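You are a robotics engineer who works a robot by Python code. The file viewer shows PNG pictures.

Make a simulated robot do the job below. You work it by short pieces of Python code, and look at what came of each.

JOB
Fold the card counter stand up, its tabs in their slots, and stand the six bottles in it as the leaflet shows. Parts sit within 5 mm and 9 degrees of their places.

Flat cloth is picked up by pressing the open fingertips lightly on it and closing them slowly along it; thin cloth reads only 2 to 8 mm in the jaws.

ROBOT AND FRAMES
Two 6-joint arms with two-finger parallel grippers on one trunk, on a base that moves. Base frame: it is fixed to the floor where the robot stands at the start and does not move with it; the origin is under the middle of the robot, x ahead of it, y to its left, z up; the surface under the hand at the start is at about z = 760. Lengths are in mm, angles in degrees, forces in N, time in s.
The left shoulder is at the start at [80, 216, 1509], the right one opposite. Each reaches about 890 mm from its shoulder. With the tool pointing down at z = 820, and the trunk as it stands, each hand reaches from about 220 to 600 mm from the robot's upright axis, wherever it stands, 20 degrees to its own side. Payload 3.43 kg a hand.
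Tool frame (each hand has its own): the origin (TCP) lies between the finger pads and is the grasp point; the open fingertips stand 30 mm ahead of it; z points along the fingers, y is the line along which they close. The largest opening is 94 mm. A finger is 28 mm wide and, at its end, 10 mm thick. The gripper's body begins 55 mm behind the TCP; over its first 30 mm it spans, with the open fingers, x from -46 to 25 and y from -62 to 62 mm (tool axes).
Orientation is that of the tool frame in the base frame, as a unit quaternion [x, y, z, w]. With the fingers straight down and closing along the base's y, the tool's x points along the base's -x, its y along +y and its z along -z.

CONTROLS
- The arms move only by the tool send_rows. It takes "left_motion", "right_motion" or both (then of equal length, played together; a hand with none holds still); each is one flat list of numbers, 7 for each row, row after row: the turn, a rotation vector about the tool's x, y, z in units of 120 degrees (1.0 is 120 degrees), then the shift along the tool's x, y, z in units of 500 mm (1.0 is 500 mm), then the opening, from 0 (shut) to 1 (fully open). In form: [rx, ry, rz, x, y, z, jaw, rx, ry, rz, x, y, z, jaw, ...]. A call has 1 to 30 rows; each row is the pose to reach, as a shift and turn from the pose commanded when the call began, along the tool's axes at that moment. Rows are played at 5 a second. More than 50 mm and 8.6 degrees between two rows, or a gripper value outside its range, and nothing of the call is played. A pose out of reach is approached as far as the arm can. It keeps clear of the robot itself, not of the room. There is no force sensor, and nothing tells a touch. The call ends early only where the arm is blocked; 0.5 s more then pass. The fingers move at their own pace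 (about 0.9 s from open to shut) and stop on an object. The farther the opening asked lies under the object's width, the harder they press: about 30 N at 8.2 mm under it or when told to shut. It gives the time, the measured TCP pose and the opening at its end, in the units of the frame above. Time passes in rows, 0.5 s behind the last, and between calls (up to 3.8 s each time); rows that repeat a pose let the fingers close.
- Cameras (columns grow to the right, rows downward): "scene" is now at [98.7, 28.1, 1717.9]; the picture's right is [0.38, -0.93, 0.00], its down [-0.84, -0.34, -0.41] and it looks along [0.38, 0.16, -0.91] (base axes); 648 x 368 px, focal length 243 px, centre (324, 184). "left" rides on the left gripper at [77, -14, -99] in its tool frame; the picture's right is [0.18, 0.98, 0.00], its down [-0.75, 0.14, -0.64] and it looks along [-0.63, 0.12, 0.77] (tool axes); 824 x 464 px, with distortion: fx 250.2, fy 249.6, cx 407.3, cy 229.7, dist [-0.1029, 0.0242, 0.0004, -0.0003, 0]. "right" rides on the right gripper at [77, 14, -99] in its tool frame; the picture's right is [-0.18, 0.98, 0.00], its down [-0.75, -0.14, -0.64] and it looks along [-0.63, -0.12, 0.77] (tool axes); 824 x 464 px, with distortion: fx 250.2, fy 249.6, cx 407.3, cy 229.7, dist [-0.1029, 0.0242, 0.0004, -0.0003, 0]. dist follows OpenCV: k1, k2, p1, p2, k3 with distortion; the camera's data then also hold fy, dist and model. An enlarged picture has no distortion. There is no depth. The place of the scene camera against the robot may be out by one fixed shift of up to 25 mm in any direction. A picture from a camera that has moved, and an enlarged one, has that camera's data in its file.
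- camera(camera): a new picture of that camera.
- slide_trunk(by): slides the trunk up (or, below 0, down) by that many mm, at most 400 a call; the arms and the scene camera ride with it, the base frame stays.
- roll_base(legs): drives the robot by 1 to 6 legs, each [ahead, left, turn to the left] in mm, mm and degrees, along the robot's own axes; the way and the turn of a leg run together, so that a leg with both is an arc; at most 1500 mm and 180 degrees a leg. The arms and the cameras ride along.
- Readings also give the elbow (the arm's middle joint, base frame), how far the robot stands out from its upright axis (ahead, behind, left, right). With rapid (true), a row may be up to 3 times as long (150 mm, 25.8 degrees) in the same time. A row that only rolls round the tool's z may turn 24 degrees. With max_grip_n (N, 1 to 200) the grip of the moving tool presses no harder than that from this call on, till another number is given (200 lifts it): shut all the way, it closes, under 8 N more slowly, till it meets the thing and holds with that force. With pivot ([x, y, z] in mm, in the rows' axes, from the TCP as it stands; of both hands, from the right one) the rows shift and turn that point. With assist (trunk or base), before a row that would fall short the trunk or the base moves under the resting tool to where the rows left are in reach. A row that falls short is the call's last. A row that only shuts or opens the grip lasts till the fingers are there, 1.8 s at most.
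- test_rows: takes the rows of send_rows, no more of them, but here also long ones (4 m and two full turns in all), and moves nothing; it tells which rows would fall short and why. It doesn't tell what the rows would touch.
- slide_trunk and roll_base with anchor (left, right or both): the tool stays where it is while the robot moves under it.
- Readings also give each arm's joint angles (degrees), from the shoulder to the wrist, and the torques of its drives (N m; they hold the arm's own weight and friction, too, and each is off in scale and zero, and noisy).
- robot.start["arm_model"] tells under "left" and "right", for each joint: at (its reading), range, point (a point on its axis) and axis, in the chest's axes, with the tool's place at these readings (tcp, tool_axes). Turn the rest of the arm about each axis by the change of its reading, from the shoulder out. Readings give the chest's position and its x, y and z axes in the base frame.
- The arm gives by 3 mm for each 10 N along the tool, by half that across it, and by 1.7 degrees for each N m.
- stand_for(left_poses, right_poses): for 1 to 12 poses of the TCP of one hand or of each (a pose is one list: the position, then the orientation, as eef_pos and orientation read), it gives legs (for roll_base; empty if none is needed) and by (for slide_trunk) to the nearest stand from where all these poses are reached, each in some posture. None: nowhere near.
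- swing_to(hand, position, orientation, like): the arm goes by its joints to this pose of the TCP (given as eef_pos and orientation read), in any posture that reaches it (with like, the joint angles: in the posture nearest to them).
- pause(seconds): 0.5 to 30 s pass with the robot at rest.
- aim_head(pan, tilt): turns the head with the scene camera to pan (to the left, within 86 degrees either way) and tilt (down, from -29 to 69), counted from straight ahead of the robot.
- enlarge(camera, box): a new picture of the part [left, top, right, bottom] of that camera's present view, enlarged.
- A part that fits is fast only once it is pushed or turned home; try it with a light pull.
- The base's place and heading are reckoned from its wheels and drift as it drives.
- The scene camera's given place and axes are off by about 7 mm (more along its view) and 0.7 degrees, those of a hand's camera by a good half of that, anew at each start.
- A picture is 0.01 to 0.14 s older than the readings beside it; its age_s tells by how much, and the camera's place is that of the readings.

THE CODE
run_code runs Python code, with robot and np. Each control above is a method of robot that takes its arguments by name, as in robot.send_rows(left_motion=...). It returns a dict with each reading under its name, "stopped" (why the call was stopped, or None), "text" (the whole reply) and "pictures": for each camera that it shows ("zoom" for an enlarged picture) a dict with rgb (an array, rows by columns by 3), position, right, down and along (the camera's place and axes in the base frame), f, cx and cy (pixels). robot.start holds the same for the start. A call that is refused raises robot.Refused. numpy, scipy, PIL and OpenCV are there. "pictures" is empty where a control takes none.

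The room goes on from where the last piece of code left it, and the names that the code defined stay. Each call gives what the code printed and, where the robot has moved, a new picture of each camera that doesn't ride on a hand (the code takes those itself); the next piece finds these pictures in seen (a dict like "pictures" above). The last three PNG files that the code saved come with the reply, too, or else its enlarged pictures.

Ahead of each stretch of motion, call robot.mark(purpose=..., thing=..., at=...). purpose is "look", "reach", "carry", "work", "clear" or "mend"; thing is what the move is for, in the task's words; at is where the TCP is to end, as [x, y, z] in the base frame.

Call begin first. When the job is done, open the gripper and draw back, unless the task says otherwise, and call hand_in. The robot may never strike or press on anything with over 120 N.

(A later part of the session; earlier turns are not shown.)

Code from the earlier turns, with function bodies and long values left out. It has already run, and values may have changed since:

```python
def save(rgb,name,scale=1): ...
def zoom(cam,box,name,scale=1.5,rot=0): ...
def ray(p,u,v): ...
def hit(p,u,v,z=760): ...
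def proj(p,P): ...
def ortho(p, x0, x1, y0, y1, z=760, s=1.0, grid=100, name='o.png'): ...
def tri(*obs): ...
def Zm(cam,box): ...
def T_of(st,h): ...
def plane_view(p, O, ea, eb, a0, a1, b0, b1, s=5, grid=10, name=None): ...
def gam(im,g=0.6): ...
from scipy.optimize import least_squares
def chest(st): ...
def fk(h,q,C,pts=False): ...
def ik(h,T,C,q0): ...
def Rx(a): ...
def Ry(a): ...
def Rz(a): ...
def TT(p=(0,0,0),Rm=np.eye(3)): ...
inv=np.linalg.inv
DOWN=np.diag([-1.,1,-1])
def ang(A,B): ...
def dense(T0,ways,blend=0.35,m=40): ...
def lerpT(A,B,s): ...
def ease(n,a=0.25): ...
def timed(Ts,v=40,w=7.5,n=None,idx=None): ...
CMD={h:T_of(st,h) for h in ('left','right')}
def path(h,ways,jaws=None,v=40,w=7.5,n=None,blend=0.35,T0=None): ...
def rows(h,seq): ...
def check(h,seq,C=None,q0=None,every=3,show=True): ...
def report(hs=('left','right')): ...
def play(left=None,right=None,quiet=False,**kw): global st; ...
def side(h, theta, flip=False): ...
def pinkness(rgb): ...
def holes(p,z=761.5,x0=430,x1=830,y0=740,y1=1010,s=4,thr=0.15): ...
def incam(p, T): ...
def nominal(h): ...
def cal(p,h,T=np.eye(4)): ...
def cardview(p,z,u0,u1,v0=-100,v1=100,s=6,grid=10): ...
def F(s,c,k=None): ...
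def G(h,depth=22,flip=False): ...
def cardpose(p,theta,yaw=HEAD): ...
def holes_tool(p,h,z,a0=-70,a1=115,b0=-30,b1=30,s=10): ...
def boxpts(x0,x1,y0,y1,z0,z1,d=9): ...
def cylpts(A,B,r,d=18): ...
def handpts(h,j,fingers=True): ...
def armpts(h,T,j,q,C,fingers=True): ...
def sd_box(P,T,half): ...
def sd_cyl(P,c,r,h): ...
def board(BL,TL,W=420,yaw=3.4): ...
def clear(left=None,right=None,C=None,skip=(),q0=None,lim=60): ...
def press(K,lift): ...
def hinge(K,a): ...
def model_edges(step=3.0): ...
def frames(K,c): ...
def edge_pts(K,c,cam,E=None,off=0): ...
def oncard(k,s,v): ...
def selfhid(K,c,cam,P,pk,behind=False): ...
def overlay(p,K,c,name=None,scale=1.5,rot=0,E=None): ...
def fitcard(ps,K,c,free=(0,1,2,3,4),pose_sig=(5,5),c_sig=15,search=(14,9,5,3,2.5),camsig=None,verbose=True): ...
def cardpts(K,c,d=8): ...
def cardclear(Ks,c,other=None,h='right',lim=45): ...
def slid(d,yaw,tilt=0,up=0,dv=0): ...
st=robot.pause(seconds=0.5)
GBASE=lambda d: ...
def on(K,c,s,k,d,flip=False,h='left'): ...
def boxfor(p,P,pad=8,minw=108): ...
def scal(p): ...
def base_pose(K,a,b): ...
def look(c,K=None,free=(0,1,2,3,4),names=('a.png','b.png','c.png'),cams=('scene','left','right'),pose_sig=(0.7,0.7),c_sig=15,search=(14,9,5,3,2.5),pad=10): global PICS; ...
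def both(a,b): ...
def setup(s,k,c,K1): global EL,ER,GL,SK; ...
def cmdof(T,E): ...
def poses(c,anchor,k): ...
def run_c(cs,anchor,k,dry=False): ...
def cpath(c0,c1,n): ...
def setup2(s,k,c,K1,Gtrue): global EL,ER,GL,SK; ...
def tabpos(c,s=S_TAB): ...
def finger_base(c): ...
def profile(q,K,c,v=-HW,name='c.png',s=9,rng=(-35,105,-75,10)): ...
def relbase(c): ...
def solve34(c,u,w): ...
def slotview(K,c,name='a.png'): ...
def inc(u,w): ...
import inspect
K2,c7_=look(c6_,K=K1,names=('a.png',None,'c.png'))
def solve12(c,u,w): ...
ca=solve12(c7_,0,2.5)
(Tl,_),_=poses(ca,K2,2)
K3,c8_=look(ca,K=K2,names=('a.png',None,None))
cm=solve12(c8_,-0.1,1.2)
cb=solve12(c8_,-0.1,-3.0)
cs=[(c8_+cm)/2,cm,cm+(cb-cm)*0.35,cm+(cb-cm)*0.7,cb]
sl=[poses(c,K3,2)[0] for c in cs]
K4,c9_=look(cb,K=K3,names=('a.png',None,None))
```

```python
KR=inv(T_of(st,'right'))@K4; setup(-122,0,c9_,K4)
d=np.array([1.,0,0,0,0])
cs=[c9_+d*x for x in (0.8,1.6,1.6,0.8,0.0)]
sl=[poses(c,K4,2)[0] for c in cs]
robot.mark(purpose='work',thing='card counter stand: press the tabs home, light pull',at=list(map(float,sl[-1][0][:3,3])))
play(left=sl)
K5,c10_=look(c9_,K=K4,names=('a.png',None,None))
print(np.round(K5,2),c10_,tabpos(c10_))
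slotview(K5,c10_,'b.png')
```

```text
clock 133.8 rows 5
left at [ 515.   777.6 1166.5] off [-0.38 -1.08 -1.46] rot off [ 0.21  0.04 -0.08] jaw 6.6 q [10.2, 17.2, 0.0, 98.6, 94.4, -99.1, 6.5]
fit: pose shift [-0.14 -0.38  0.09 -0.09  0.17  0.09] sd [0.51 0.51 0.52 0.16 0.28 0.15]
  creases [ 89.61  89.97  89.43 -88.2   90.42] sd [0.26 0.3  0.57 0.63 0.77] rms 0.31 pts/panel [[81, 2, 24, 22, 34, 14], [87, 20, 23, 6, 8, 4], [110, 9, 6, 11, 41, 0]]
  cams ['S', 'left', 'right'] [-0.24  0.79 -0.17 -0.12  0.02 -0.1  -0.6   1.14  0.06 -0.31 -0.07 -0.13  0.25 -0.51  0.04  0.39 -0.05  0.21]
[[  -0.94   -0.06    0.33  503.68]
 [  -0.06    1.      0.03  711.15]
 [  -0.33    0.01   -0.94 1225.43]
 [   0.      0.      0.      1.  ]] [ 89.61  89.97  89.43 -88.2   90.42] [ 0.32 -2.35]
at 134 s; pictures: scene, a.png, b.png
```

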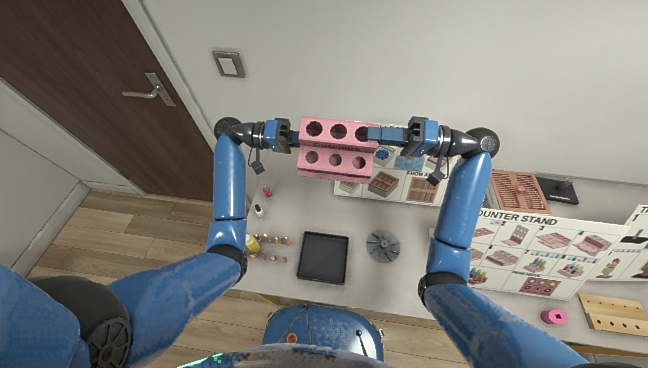

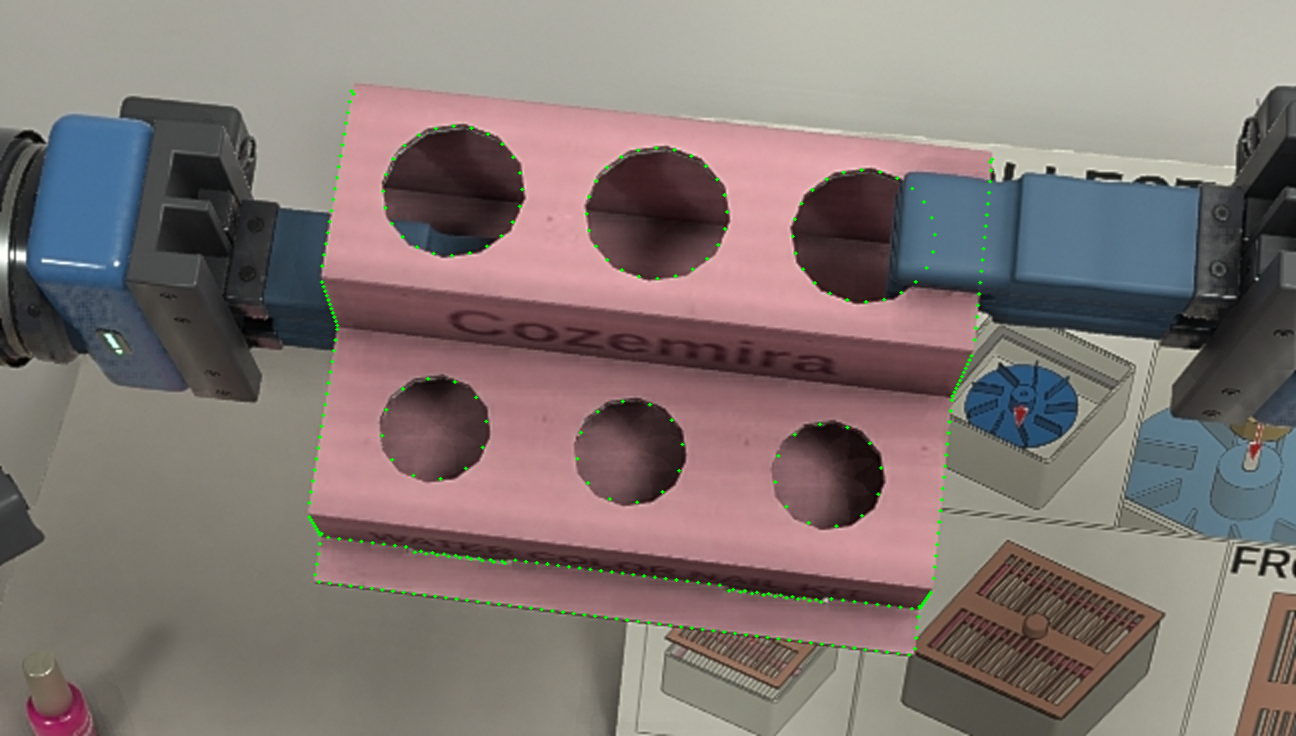

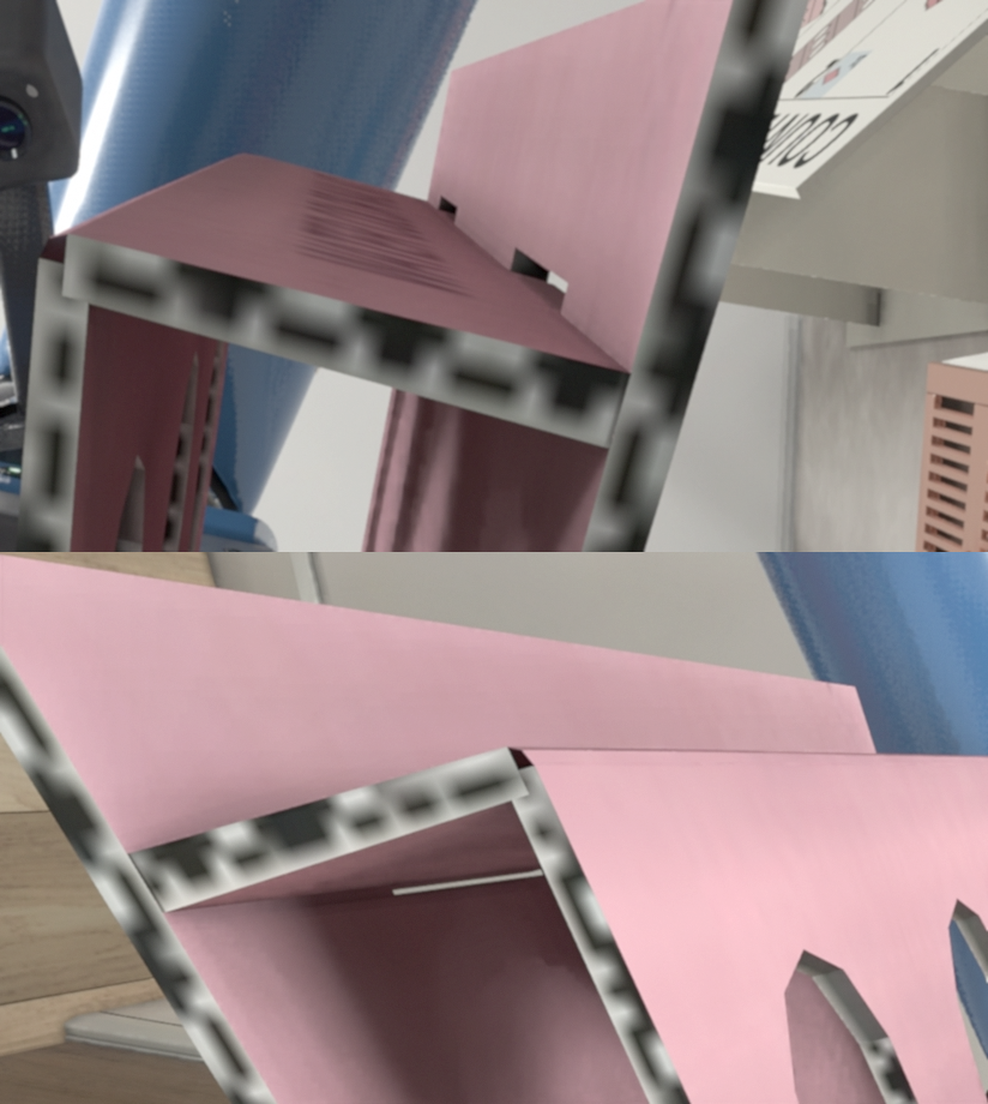

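```python
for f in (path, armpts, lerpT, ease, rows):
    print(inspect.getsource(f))
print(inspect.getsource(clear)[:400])
print(DOWN, chest(st))
print({k:v for k,v in st.items() if k not in ('pictures','text')})
```

```text
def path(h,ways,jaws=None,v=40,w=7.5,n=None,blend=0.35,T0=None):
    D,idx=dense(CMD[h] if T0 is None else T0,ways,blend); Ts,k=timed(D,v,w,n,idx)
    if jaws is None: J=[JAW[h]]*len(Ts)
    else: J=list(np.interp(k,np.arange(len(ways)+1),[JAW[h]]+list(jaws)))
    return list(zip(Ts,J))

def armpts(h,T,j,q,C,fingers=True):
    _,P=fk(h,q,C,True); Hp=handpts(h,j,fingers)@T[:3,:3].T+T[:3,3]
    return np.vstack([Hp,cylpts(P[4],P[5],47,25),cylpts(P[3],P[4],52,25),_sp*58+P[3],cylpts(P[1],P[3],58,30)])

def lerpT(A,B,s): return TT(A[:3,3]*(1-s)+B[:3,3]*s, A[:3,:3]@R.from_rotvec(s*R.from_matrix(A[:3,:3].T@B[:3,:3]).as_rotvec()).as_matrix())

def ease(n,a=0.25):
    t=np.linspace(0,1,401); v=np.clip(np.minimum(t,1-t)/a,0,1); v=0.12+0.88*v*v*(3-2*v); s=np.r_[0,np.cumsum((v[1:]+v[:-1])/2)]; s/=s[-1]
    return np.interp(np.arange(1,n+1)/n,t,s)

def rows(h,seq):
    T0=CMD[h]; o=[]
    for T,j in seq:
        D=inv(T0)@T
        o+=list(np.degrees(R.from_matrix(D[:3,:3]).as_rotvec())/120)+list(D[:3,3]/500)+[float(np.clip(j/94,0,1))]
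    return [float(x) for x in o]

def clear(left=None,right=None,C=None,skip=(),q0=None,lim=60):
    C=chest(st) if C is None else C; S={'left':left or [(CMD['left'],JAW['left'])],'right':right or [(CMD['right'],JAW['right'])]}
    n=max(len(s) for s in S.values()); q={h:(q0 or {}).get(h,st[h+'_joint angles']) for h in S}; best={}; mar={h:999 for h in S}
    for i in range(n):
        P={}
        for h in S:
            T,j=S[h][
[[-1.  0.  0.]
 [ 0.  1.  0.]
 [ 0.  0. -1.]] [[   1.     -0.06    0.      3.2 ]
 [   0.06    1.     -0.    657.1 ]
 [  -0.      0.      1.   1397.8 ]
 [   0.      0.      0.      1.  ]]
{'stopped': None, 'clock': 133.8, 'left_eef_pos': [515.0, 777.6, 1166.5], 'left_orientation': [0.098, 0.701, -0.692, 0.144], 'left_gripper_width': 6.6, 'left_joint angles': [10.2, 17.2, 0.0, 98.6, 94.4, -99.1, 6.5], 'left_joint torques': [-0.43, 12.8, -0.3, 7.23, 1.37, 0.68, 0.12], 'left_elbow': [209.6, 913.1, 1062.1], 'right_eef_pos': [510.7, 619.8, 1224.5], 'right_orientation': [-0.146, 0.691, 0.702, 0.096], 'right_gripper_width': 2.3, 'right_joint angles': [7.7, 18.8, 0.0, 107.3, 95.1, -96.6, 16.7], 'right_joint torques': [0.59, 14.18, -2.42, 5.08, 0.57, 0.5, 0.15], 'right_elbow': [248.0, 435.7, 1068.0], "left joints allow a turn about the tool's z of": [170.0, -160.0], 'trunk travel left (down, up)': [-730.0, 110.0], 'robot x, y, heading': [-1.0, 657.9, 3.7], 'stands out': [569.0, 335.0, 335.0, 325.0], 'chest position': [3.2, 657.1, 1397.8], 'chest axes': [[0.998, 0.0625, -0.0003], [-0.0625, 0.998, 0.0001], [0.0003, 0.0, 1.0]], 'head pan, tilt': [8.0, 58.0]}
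at 134 s; pictures: none, as the robot has not moved
```

```python
KR=inv(T_of(st,'right'))@K5
T0=CMD['left'].copy()
seq=[(T0,20),(T0@TT([0,0,-4]),24),(T0@TT([0,0,-20]),24),(T0@TT([0,0,-45]),24),(T0@TT([0,0,-66]),28),(T0@TT([0,0,-72]),30)]
clear(seq)
robot.mark(purpose='clear',thing='card counter stand: let go of the base',at=list(map(float,seq[-1][0][:3,3])))
play(left=seq)
K6,c11_=look(c10_,K=K5,names=('a.png','c.png',None))
print(np.round(K6,2),c11_,tabpos(c11_))
slotview(K6,c11_,'b.png')
```

```text
rows 6 joint margin {'left': 8, 'right': 18} steps {'left': (25, np.float64(0.0)), 'right': (0, np.float64(0.0))} near {}
clock 135.7 rows 6
left at [ 509.2  848.7 1167.8] off [-1.32 -1.82  0.01] rot off [-0.1  -0.13 -0.13] jaw 29.5 q [19.0, 19.8, 0.0, 94.8, 98.2, -106.9, 5.8]
fit: pose shift [ 0.    0.    0.12 -0.01  0.01 -0.08] sd [0.51 0.5  0.52 0.14 0.26 0.13]
  creases [ 89.59  89.97  88.83 -87.4   90.87] sd [0.21 0.24 0.48 0.55 0.7 ] rms 0.29 pts/panel [[82, 2, 24, 22, 34, 16], [102, 21, 40, 10, 9, 7], [110, 9, 7, 11, 41, 0]]
  cams ['S', 'left', 'right'] [-0.57  0.1  -0.02 -0.07 -0.02 -0.14 -0.19  0.66  0.02 -0.25 -0.05  0.05  0.2  -0.69  0.22  0.37  0.09  0.  ]
[[  -0.94   -0.07    0.33  503.72]
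 [  -0.06    1.      0.03  711.16]
 [  -0.33    0.01   -0.94 1225.32]
 [   0.      0.      0.      1.  ]] [ 89.59  89.97  88.83 -87.4   90.87] [ 0.28 -2.5 ]
at 136 s; pictures: scene, a.png, c.png, b.png
```

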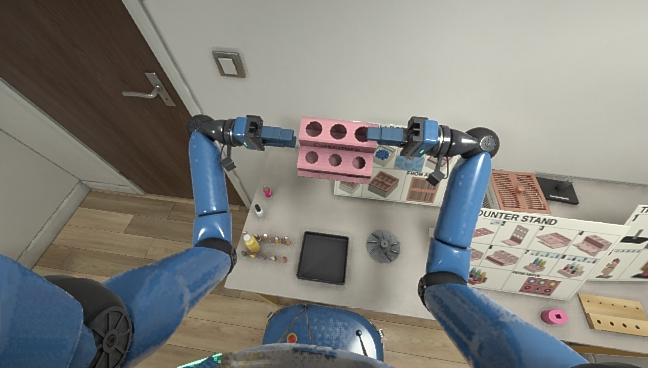

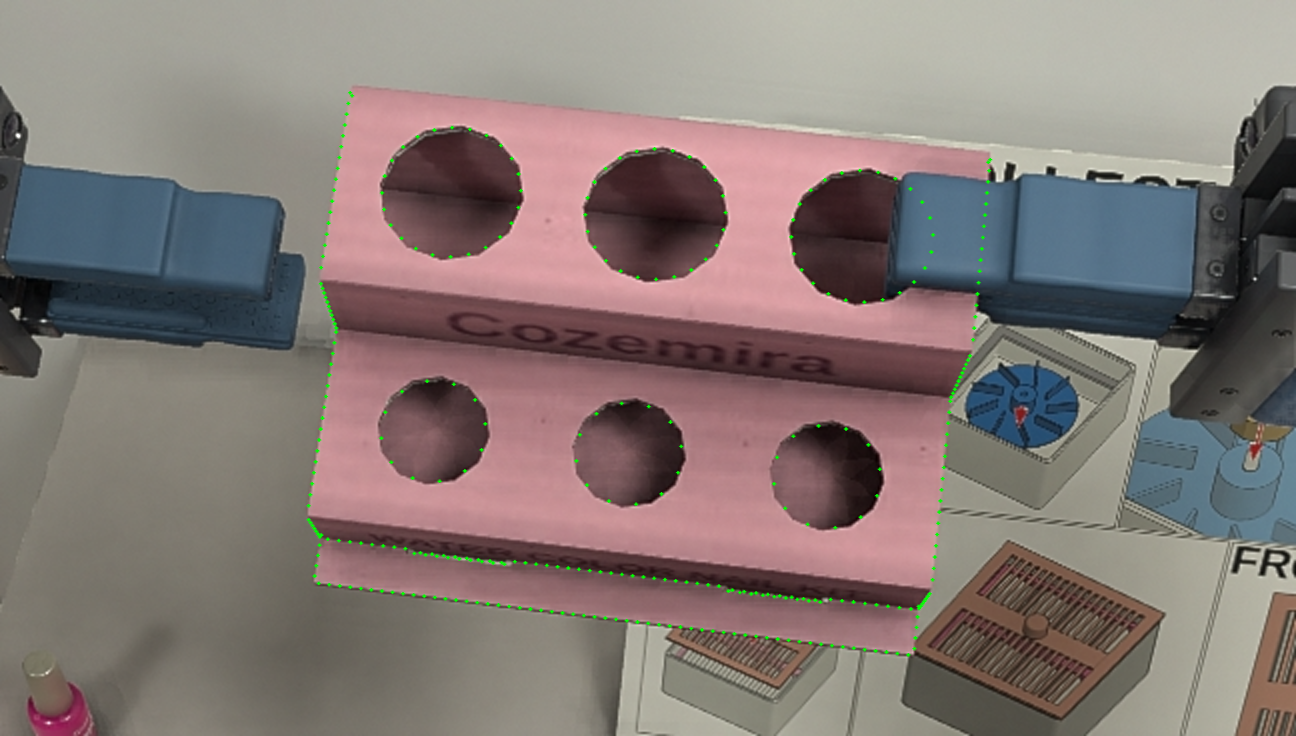

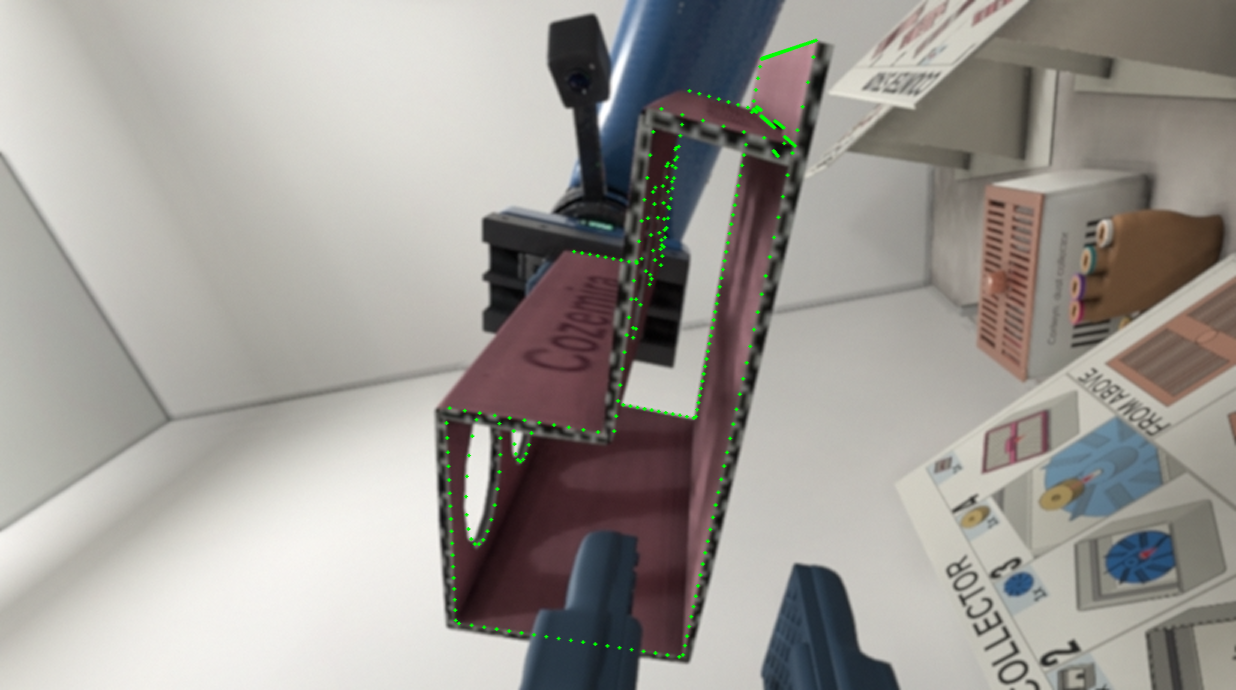

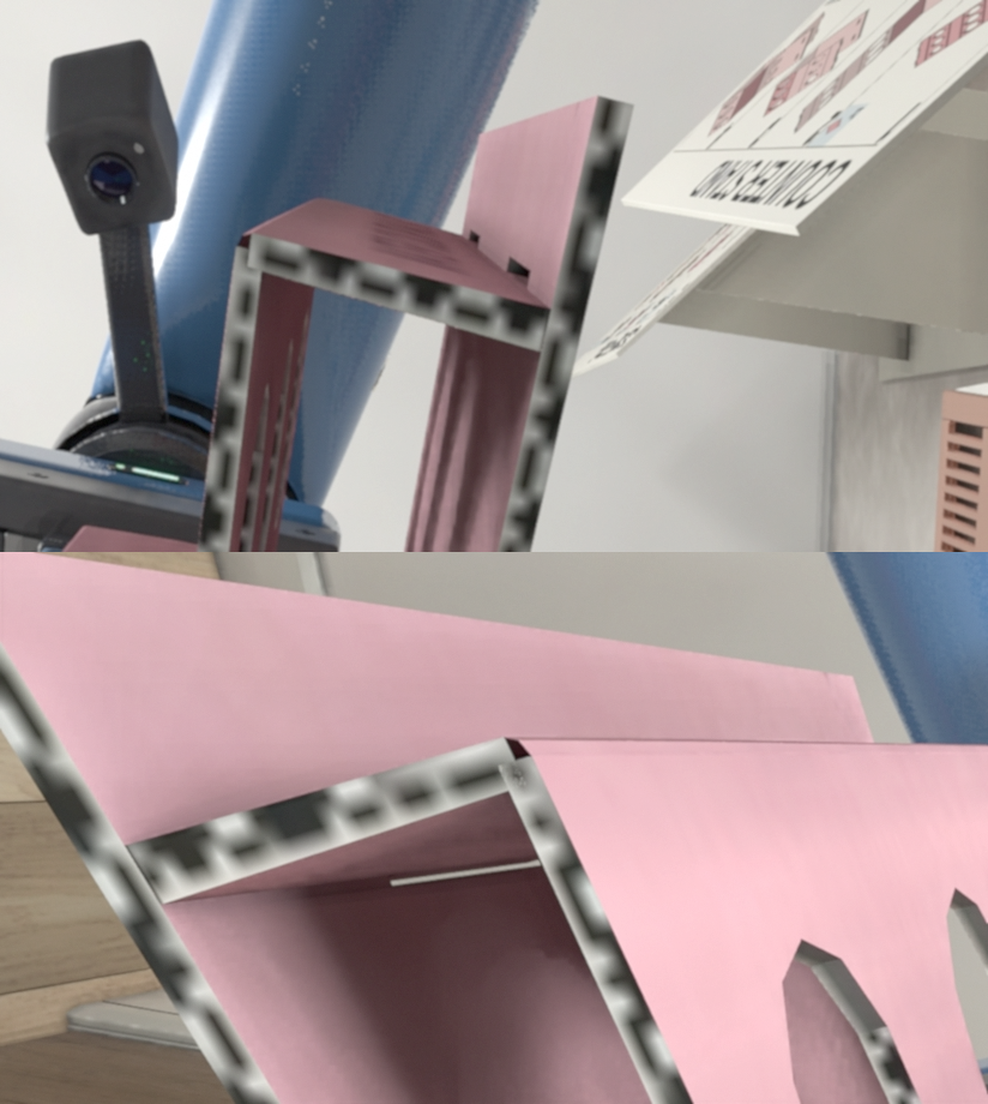

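```python
KR=inv(T_of(st,'right'))@K6; cS=c11_.copy()
Kh=cardpose([515,775,1045],200,3.6)
GH=TT([0,27.15,-13])
Kmid=cardpose([508,722,1120],200,3.6)
n=15
sr=path('right',[Kmid@inv(KR),Kh@inv(KR)],n=11)
sr=[(T,0) for T,_ in sr]
Tpre=Kh@GH@TT([0,0,-38])
T0=CMD['left']
Tm=lerpT(T0,Tpre,0.55); Tm[:3,3]=[492,850,1160]
Tm2=lerpT(T0,Tpre,0.92); Tm2[:3,3]=(Tpre@TT([0,6,-28]))[:3,3]
sl=path('left',[Tm,Tm2,Tpre],jaws=[38,43,43],n=16)
clear(sl,sr)
check('left',sl); check('right',sr)
Ks=[T@KR for T,_ in sr]+[sr[-1][0]@KR]*(len(sl)-len(sr))
print(cardclear(Ks,cS,sl,'left'))
```

```text
rows 16 joint margin {'left': -11, 'right': 18} steps {'left': (15, np.float64(7.2)), 'right': (23, np.float64(0.1))} near {('right', 'counter'): (57, 6), 'arms': (58, 15)}
left 0 tcp [ 510.  851. 1168.] q [  19.   20.   95.   97. -107.    6.] err 0.0 mar 8 elb [ 215.  938. 1070.] wr [ 495. 1055. 1171.]
left 3 tcp [ 504.  850. 1165.] q [  19.   19.  105.   85. -109.   12.] err 0.0 mar 6 elb [ 212.  937. 1068.] wr [ 472. 1046. 1218.]
left 6 tcp [ 496.  850. 1162.] q [  16.   20.  118.   65. -116.   17.] err 0.0 mar -1 elb [ 216.  929. 1069.] wr [ 443. 1009. 1280.]
left 9 tcp [ 490.  837. 1148.] q [   6.   19.  128.   40. -123.   18.] err 0.0 mar -8 elb [ 221.  903. 1068.] wr [ 423.  937. 1314.]
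left 12 tcp [ 487.  809. 1121.] q [ -10.   18.  130.    7. -126.   14.] err 0.0 mar -11 elb [ 214.  861. 1064.] wr [ 416.  838. 1311.]
left 15 tcp [ 496.  801. 1093.] q [ -16.   16.  125.   -7. -122.   12.] err 0.0 mar -7 elb [ 204.  847. 1061.] wr [ 426.  797. 1286.]
right 0 tcp [ 511.  621. 1220.] q [  8.  19. 107.  95. -97.  16.] err 0.0 mar 18 elb [ 246.  436. 1066.] wr [ 526.  417. 1219.]
right 3 tcp [ 513.  627. 1161.] q [  7.  15. 100.  93. -97.   6.] err 0.0 mar 18 elb [ 226.  440. 1058.] wr [ 528.  423. 1161.]
right 6 tcp [ 517.  647. 1097.] q [  4.  13.  91.  91. -95.  -6.] err 0.0 mar 20 elb [ 215.  446. 1054.] wr [ 532.  443. 1097.]
right 9 tcp [ 521.  681. 1049.] q [ -0.  14.  82.  90. -90. -14.] err 0.0 mar 25 elb [ 217.  455. 1055.] wr [ 536.  477. 1049.]
right 10 tcp [ 521.  684. 1045.] q [ -1.  14.  81.  90. -90. -15.] err 0.0 mar 25 elb [ 218.  456. 1055.] wr [ 537.  480. 1045.]
[{'hand': 23}, {'hand': 22}, {'hand': 15}, {'hand': 16}, {'hand': 24}, {'hand': 25}, {'hand': 30}, {'hand': 41}, {'hand': 54}, {'hand': 59}, {'hand': 57}, {'hand': 51}, {'hand': 46}, {'hand': 35}, {'hand': 25}, {'hand': 21}]
at 136 s; pictures: none, as the robot has not moved
```

```python
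Kh=cardpose([530,778,1010],207,3.6)
Kmid=cardpose([515,726,1110],204,3.6)
sr=path('right',[Kmid@inv(KR),Kh@inv(KR)],n=10)
sr=[(T,0) for T,_ in sr]
Tpre=Kh@GH@TT([0,0,-38])
T0=CMD['left']
Tm=lerpT(T0,Tpre,0.6); Tm[:3,3]=[510,846,1115]
Tm2=lerpT(T0,Tpre,0.93); Tm2[:3,3]=(Tpre@TT([0,6,-20]))[:3,3]
sl=path('left',[Tm,Tm2,Tpre],jaws=[38,43,43],n=16)
clear(sl,sr)
check('left',sl); check('right',sr)
Ks=[T@KR for T,_ in sr]+[sr[-1][0]@KR]*(len(sl)-len(sr))
print(cardclear(Ks,cS,sl,'left'))
```

```text
rows 16 joint margin {'left': 3, 'right': 18} steps {'left': (14, np.float64(7.2)), 'right': (29, np.float64(1.1))} near {('right', 'counter'): (55, 5), 'arms': (58, 15)}
left 0 tcp [ 511.  850. 1167.] q [  19.   20.   95.   97. -107.    6.] err 0.0 mar 8 elb [ 215.  938. 1070.] wr [ 495. 1055. 1170.]
left 3 tcp [ 510.  849. 1152.] q [  19.   18.  104.   84. -108.    8.] err 0.0 mar 7 elb [ 207.  934. 1066.] wr [ 474. 1044. 1204.]
left 6 tcp [ 510.  847. 1131.] q [  15.   16.  115.   62. -110.   10.] err 0.0 mar 5 elb [ 200.  922. 1061.] wr [ 447. 1006. 1245.]
left 9 tcp [ 507.  838. 1107.] q [   6.   14.  125.   36. -112.   10.] err 0.0 mar 3 elb [ 189.  898. 1054.] wr [ 424.  938. 1266.]
left 12 tcp [ 497.  813. 1077.] q [ -10.   10.  128.    5. -110.   11.] err 0.0 mar 5 elb [ 167.  867. 1047.] wr [ 405.  840. 1259.]
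left 15 tcp [ 505.  804. 1055.] q [ -17.    9.  124.   -8. -107.   13.] err 0.0 mar 8 elb [ 163.  856. 1047.] wr [ 412.  798. 1238.]
right 0 tcp [ 512.  622. 1218.] q [  8.  18. 106.  95. -97.  15.] err 0.0 mar 18 elb [ 246.  437. 1066.] wr [ 527.  417. 1217.]
right 3 tcp [ 519.  631. 1141.] q [  6.  15.  97.  92. -96.  -1.] err 0.0 mar 19 elb [ 226.  441. 1058.] wr [ 534.  427. 1141.]
right 6 tcp [ 529.  662. 1059.] q [  2.  15.  82.  90. -93. -19.] err 0.0 mar 22 elb [ 225.  450. 1057.] wr [ 544.  457. 1060.]
right 9 tcp [ 537.  687. 1010.] q [ -1.  17.  70.  90. -90. -30.] err 0.0 mar 25 elb [ 237.  458. 1062.] wr [ 552.  483. 1011.]
[{'hand': 23}, {'hand': 20}, {'hand': 12}, {'hand': 17}, {'hand': 13}, {'hand': 15}, {'hand': 27}, {'hand': 44}, {'hand': 55}, {'hand': 54}, {'hand': 48}, {'hand': 43}, {'hand': 39}, {'hand': 32}, {'hand': 24}, {'hand': 21}]
at 136 s; pictures: none, as the robot has not moved
```

```python
Tm=lerpT(T0,Tpre,0.6); Tm[:3,3]=[525,856,1108]
sl=path('left',[Tm,Tm2,Tpre],jaws=[38,43,43],n=16)
clear(sl,sr)
cc=cardclear(Ks,cS,sl,'left'); print(cc)
assert min(d['hand'] for d in cc)>=12
robot.mark(purpose='reach',thing='card counter stand: take it from above to set it down',at=list(map(float,Tpre[:3,3])))
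play(sl,sr)
K7,c12_=look(cS,names=('a.png','b.png','c.png'),pose_sig=(2,1.5))
print(np.round(K7,2),c12_,tabpos(c12_))
print(inv(K7)@T_of(st,'left'))
```

```text
rows 16 joint margin {'left': 4, 'right': 18} steps {'left': (16, np.float64(7.2)), 'right': (29, np.float64(1.1))} near {('right', 'counter'): (55, 5), 'arms': (58, 15)}
[{'hand': 23}, {'hand': 21}, {'hand': 14}, {'hand': 15}, {'hand': 18}, {'hand': 16}, {'hand': 21}, {'hand': 34}, {'hand': 44}, {'hand': 44}, {'hand': 41}, {'hand': 39}, {'hand': 38}, {'hand': 32}, {'hand': 24}, {'hand': 21}]
clock 139.4 rows 16
left at [ 503.1  803.3 1054.9] off [-2.09 -0.34 -0.54] rot off [ 0.1  -0.32 -0.04] jaw 42.3 q [-16.8, 9.1, 0.0, 124.4, -7.9, -107.1, 12.6]
right at [ 536.   688.  1010.3] off [-0.52  0.88  0.52] rot off [-0.26  0.05 -0.06] jaw 2.3 q [-1.2, 16.9, 0.0, 70.6, 89.5, -89.4, -29.6]
fit: pose shift [ 0.84  1.13  1.03  0.06 -0.11 -0.23] sd [0.78 0.75 0.77 0.17 0.34 0.18]
  creases [ 89.77  89.83  89.61 -88.35  96.67] sd [ 0.22  0.32  0.49  0.47 10.47] rms 0.33 pts/panel [[72, 19, 6, 11, 17, 7], [66, 8, 29, 22, 34, 0], [110, 9, 9, 11, 41, 0]]
  cams ['S', 'left', 'right'] [-0.24  1.74  0.04 -0.22 -0.04 -0.24 -0.34 -0.67  1.19 -0.16 -0.08 -0.08  0.46  0.11 -0.87  0.34  0.02  0.27]
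[[  -0.89   -0.06    0.45  529.22]
 [  -0.06    1.      0.02  779.99]
 [  -0.45   -0.01   -0.89 1008.81]
 [   0.      0.      0.      1.  ]] [ 89.77  89.83  89.61 -88.35  96.67] [ 3.34 -2.19]
[[  1.    -0.01  -0.     0.83]
 [  0.01   1.     0.01  24.62]
 [  0.    -0.01   1.   -52.38]
 [  0.     0.     0.     1.  ]]
at 139 s; pictures: scene, a.png, b.png, c.png
```

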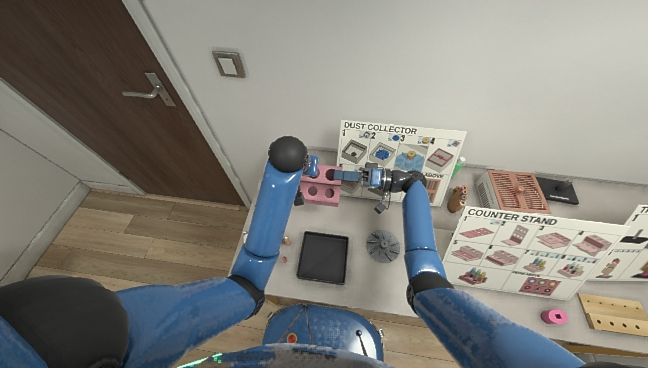

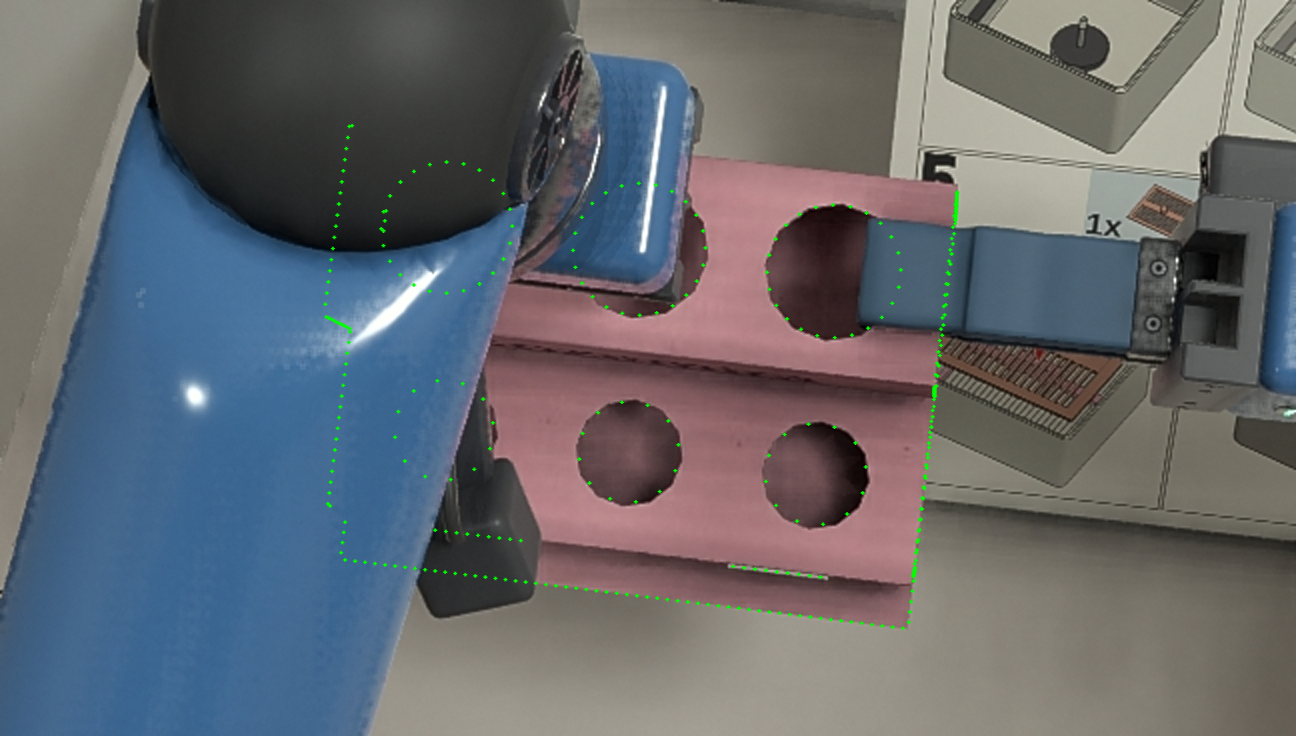

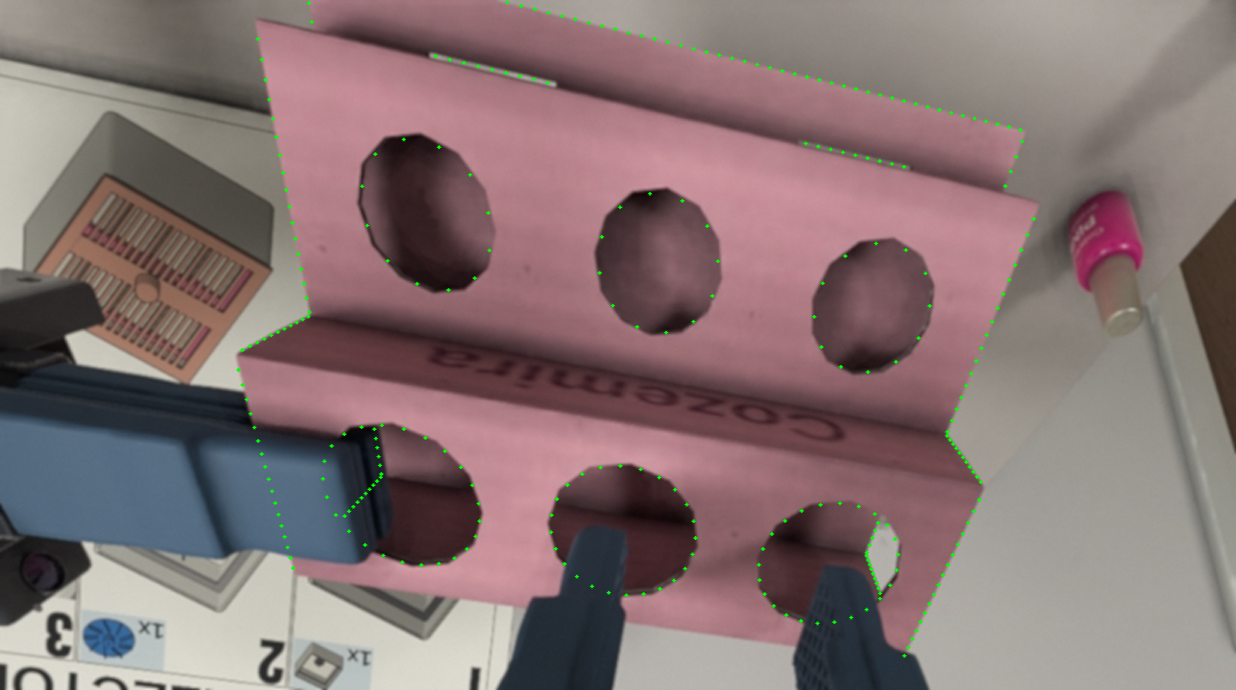

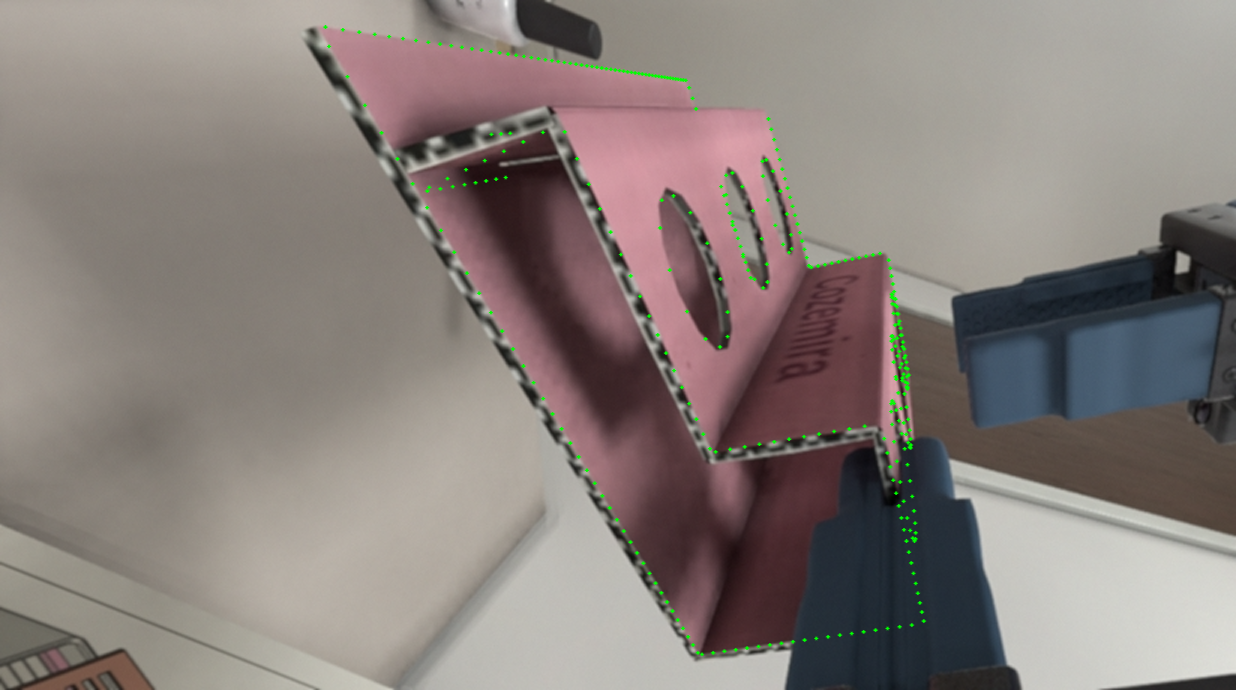

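```python
TL=T_of(st,'left'); off=CMD['left'][:3,3]-TL[:3,3]
Tg=K7@GH; Tg[:3,3]+=off*0.6
sl=path('left',[Tg@TT([0,0,-24]),Tg],jaws=[43.5,43.5],n=6)
robot.mark(purpose='reach',thing='card counter stand: take it from above to set it down',at=list(map(float,Tg[:3,3])))
play(left=sl)
K8,c13_=look(cS,K=K7,names=(None,'b.png',None),free=(0,1,2,3))
print(inv(K8)@T_of(st,'left'))
```

```text
clock 140.9 rows 6
left at [ 524.1  806.4 1019.7] off [ 1.29 -0.59 -0.81] rot off [-0.05 -0.13 -0.3 ] jaw 42.3 q [-15.2, 8.4, 0.0, 117.7, -6.5, -99.6, 12.6]
fit: pose shift [-0.11 -0.03  0.17  0.06  0.11  0.06] sd [0.53 0.52 0.53 0.16 0.31 0.16]
  creases [ 90.    89.59  90.18 -88.96  90.87] sd [0.23 0.32 0.5  0.45] rms 0.29 pts/panel [[69, 19, 6, 11, 17, 7], [39, 5, 28, 16, 31, 0], [111, 9, 6, 11, 41, 0]]
  cams ['S', 'left', 'right'] [-0.17  1.39 -0.17 -0.19 -0.04 -0.24 -0.82 -0.23  0.78 -0.01 -0.05  0.08  0.49  0.04 -0.55  0.31  0.13  0.2 ]
[[  1.    -0.    -0.    -1.86]
 [  0.     1.    -0.    26.62]
 [  0.     0.     1.   -11.62]
 [  0.     0.     0.     1.  ]]
at 141 s; pictures: scene, b.png
```

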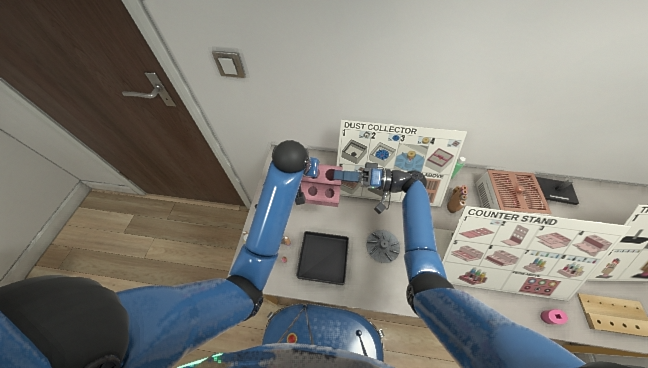

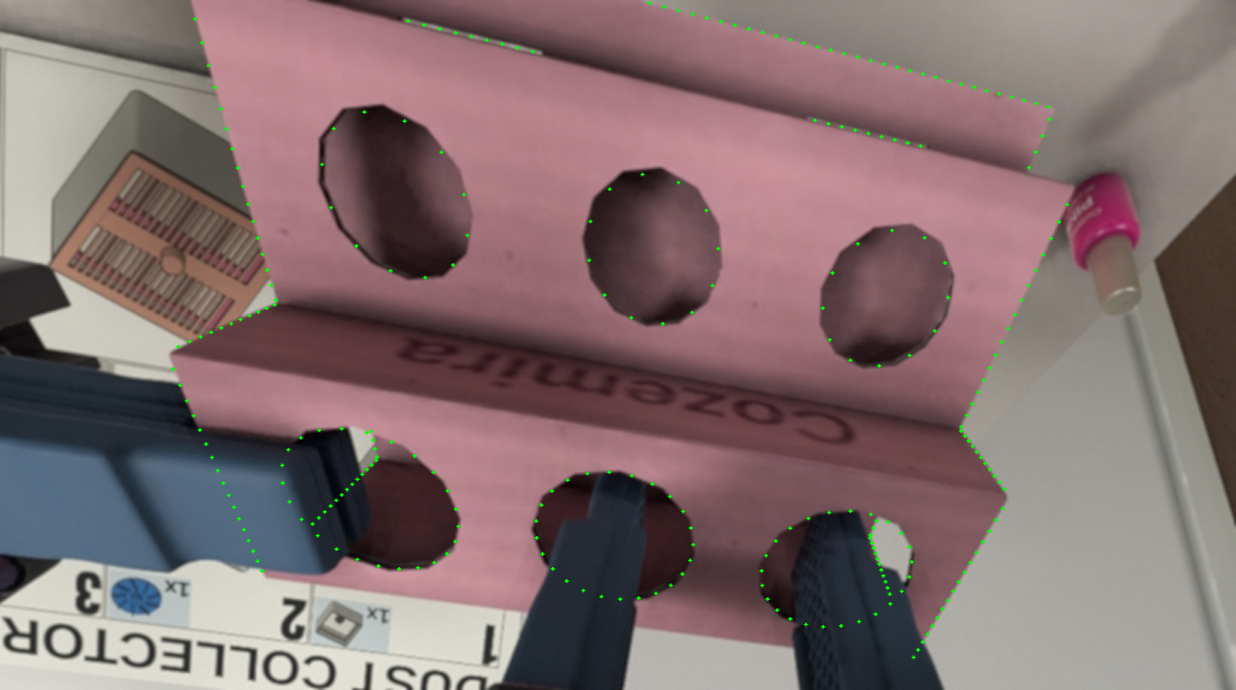

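```python
Tg=CMD['left']@TT([1.5,0.4,0])
robot.mark(purpose='reach',thing='card counter stand: grip between two holes',at=list(map(float,Tg[:3,3])))
play(left=[(Tg,36),(Tg,20),(Tg,0)],max_grip_n=15)
K8,c13_=look(cS,K=K8,names=(None,'b.png',None),free=(0,1,2,3))
print(inv(K8)@T_of(st,'left'), c13_)
```

```text
clock 142.4 rows 3
left at [ 522.8  806.9 1018.9] off [ 1.35 -0.4  -0.93] rot off [-0.2  -0.38 -0.1 ] jaw 28.2 q [-15.2, 8.1, 0.0, 118.1, -6.5, -99.6, 12.8]
fit: pose shift [ 0.02 -0.29  0.66 -0.05  0.01 -0.2 ] sd [0.53 0.52 0.53 0.16 0.3  0.16]
  creases [ 89.91  89.66  89.95 -88.5   90.87] sd [0.22 0.3  0.49 0.45] rms 0.31 pts/panel [[71, 19, 6, 11, 17, 7], [48, 15, 32, 19, 30, 0], [109, 9, 7, 11, 41, 0]]
  cams ['S', 'left', 'right'] [-0.27  1.48 -0.1  -0.16 -0.02 -0.33 -1.54 -0.42  1.07  0.04  0.06 -0.02  0.97  0.75  0.16  0.47 -0.03  0.2 ]
[[  1.    -0.    -0.01  -0.49]
 [  0.     1.    -0.    27.51]
 [  0.01   0.     1.   -12.12]
 [  0.     0.     0.     1.  ]] [ 89.91  89.66  89.95 -88.5   90.87]
at 142 s; pictures: scene, b.png
```

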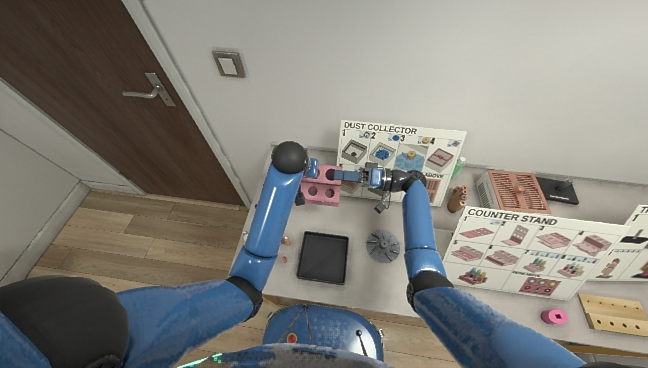

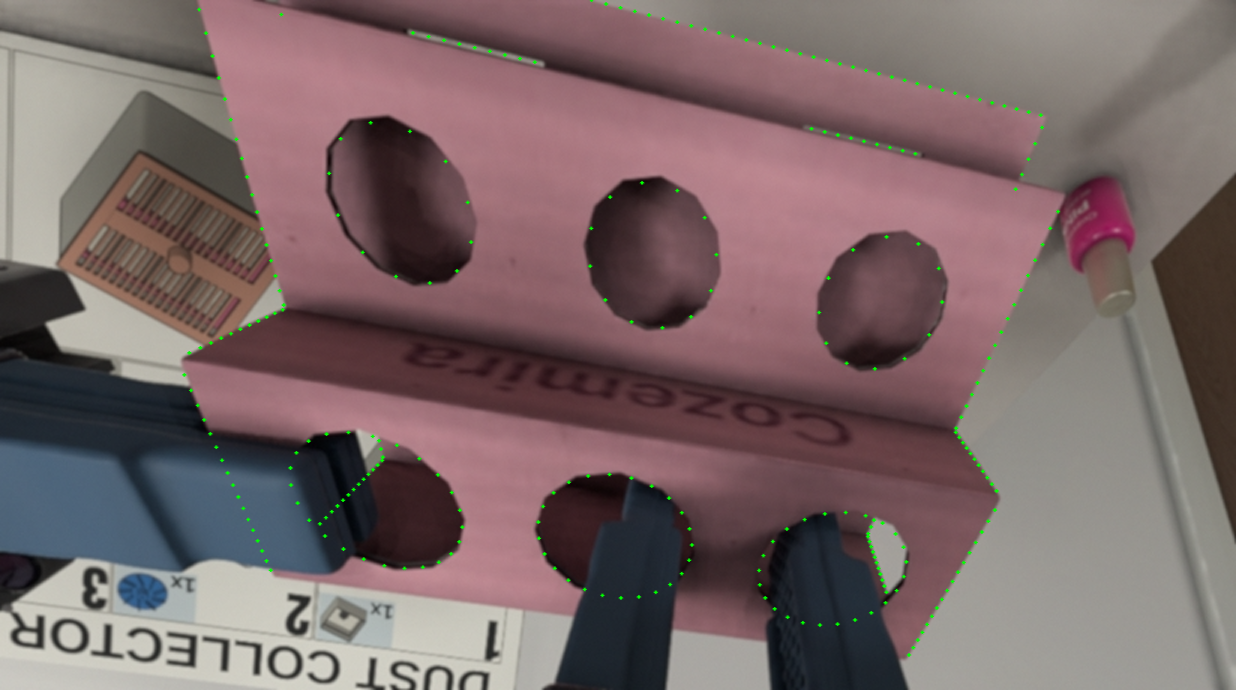

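```python
KL=inv(T_of(st,'left'))@K8
robot.mark(purpose='clear',thing='card counter stand: right hand lets go',at=list(map(float,(CMD['right']@TT([0,0,-50]))[:3,3])))
play(right=[(CMD['right'],18)])
K9,c14_=look(cS,K=T_of(st,'left')@KL,names=(None,None,'a.png'),free=(0,1,2,3),pose_sig=(2,2))
print(inv(K9)@T_of(st,'left'), c14_)
z=Zm('scene',[440,235,580,305]); save(z['rgb'],'b.png',2)
```

```text
clock 143.4 rows 1
right at [ 536.5  687.2 1008.2] off [-0.02  0.08 -1.58] rot off [-0.19  0.21  0.3 ] jaw 18.3 q [-1.2, 17.4, 0.0, 69.8, 89.6, -89.8, -30.0]
fit: pose shift [-0.01 -0.25  0.78  0.18 -0.28  0.09] sd [0.75 0.74 0.77 0.18 0.34 0.18]
  creases [ 89.7   89.97  89.87 -88.69  90.87] sd [0.21 0.3  0.48 0.43] rms 0.31 pts/panel [[67, 16, 6, 11, 17, 7], [51, 11, 34, 17, 30, 0], [108, 5, 9, 11, 41, 0]]
  cams ['S', 'left', 'right'] [-0.35  1.27 -0.16 -0.18 -0.   -0.34 -0.98 -0.67  0.41 -0.08  0.08  0.02  0.94  0.53 -0.21  0.38  0.11  0.13]
[[  1.    -0.    -0.    -0.5 ]
 [  0.     1.    -0.    27.72]
 [  0.     0.     1.   -12.99]
 [  0.     0.     0.     1.  ]] [ 89.7   89.97  89.87 -88.69  90.87]
at 143 s; pictures: scene, a.png, b.png
```

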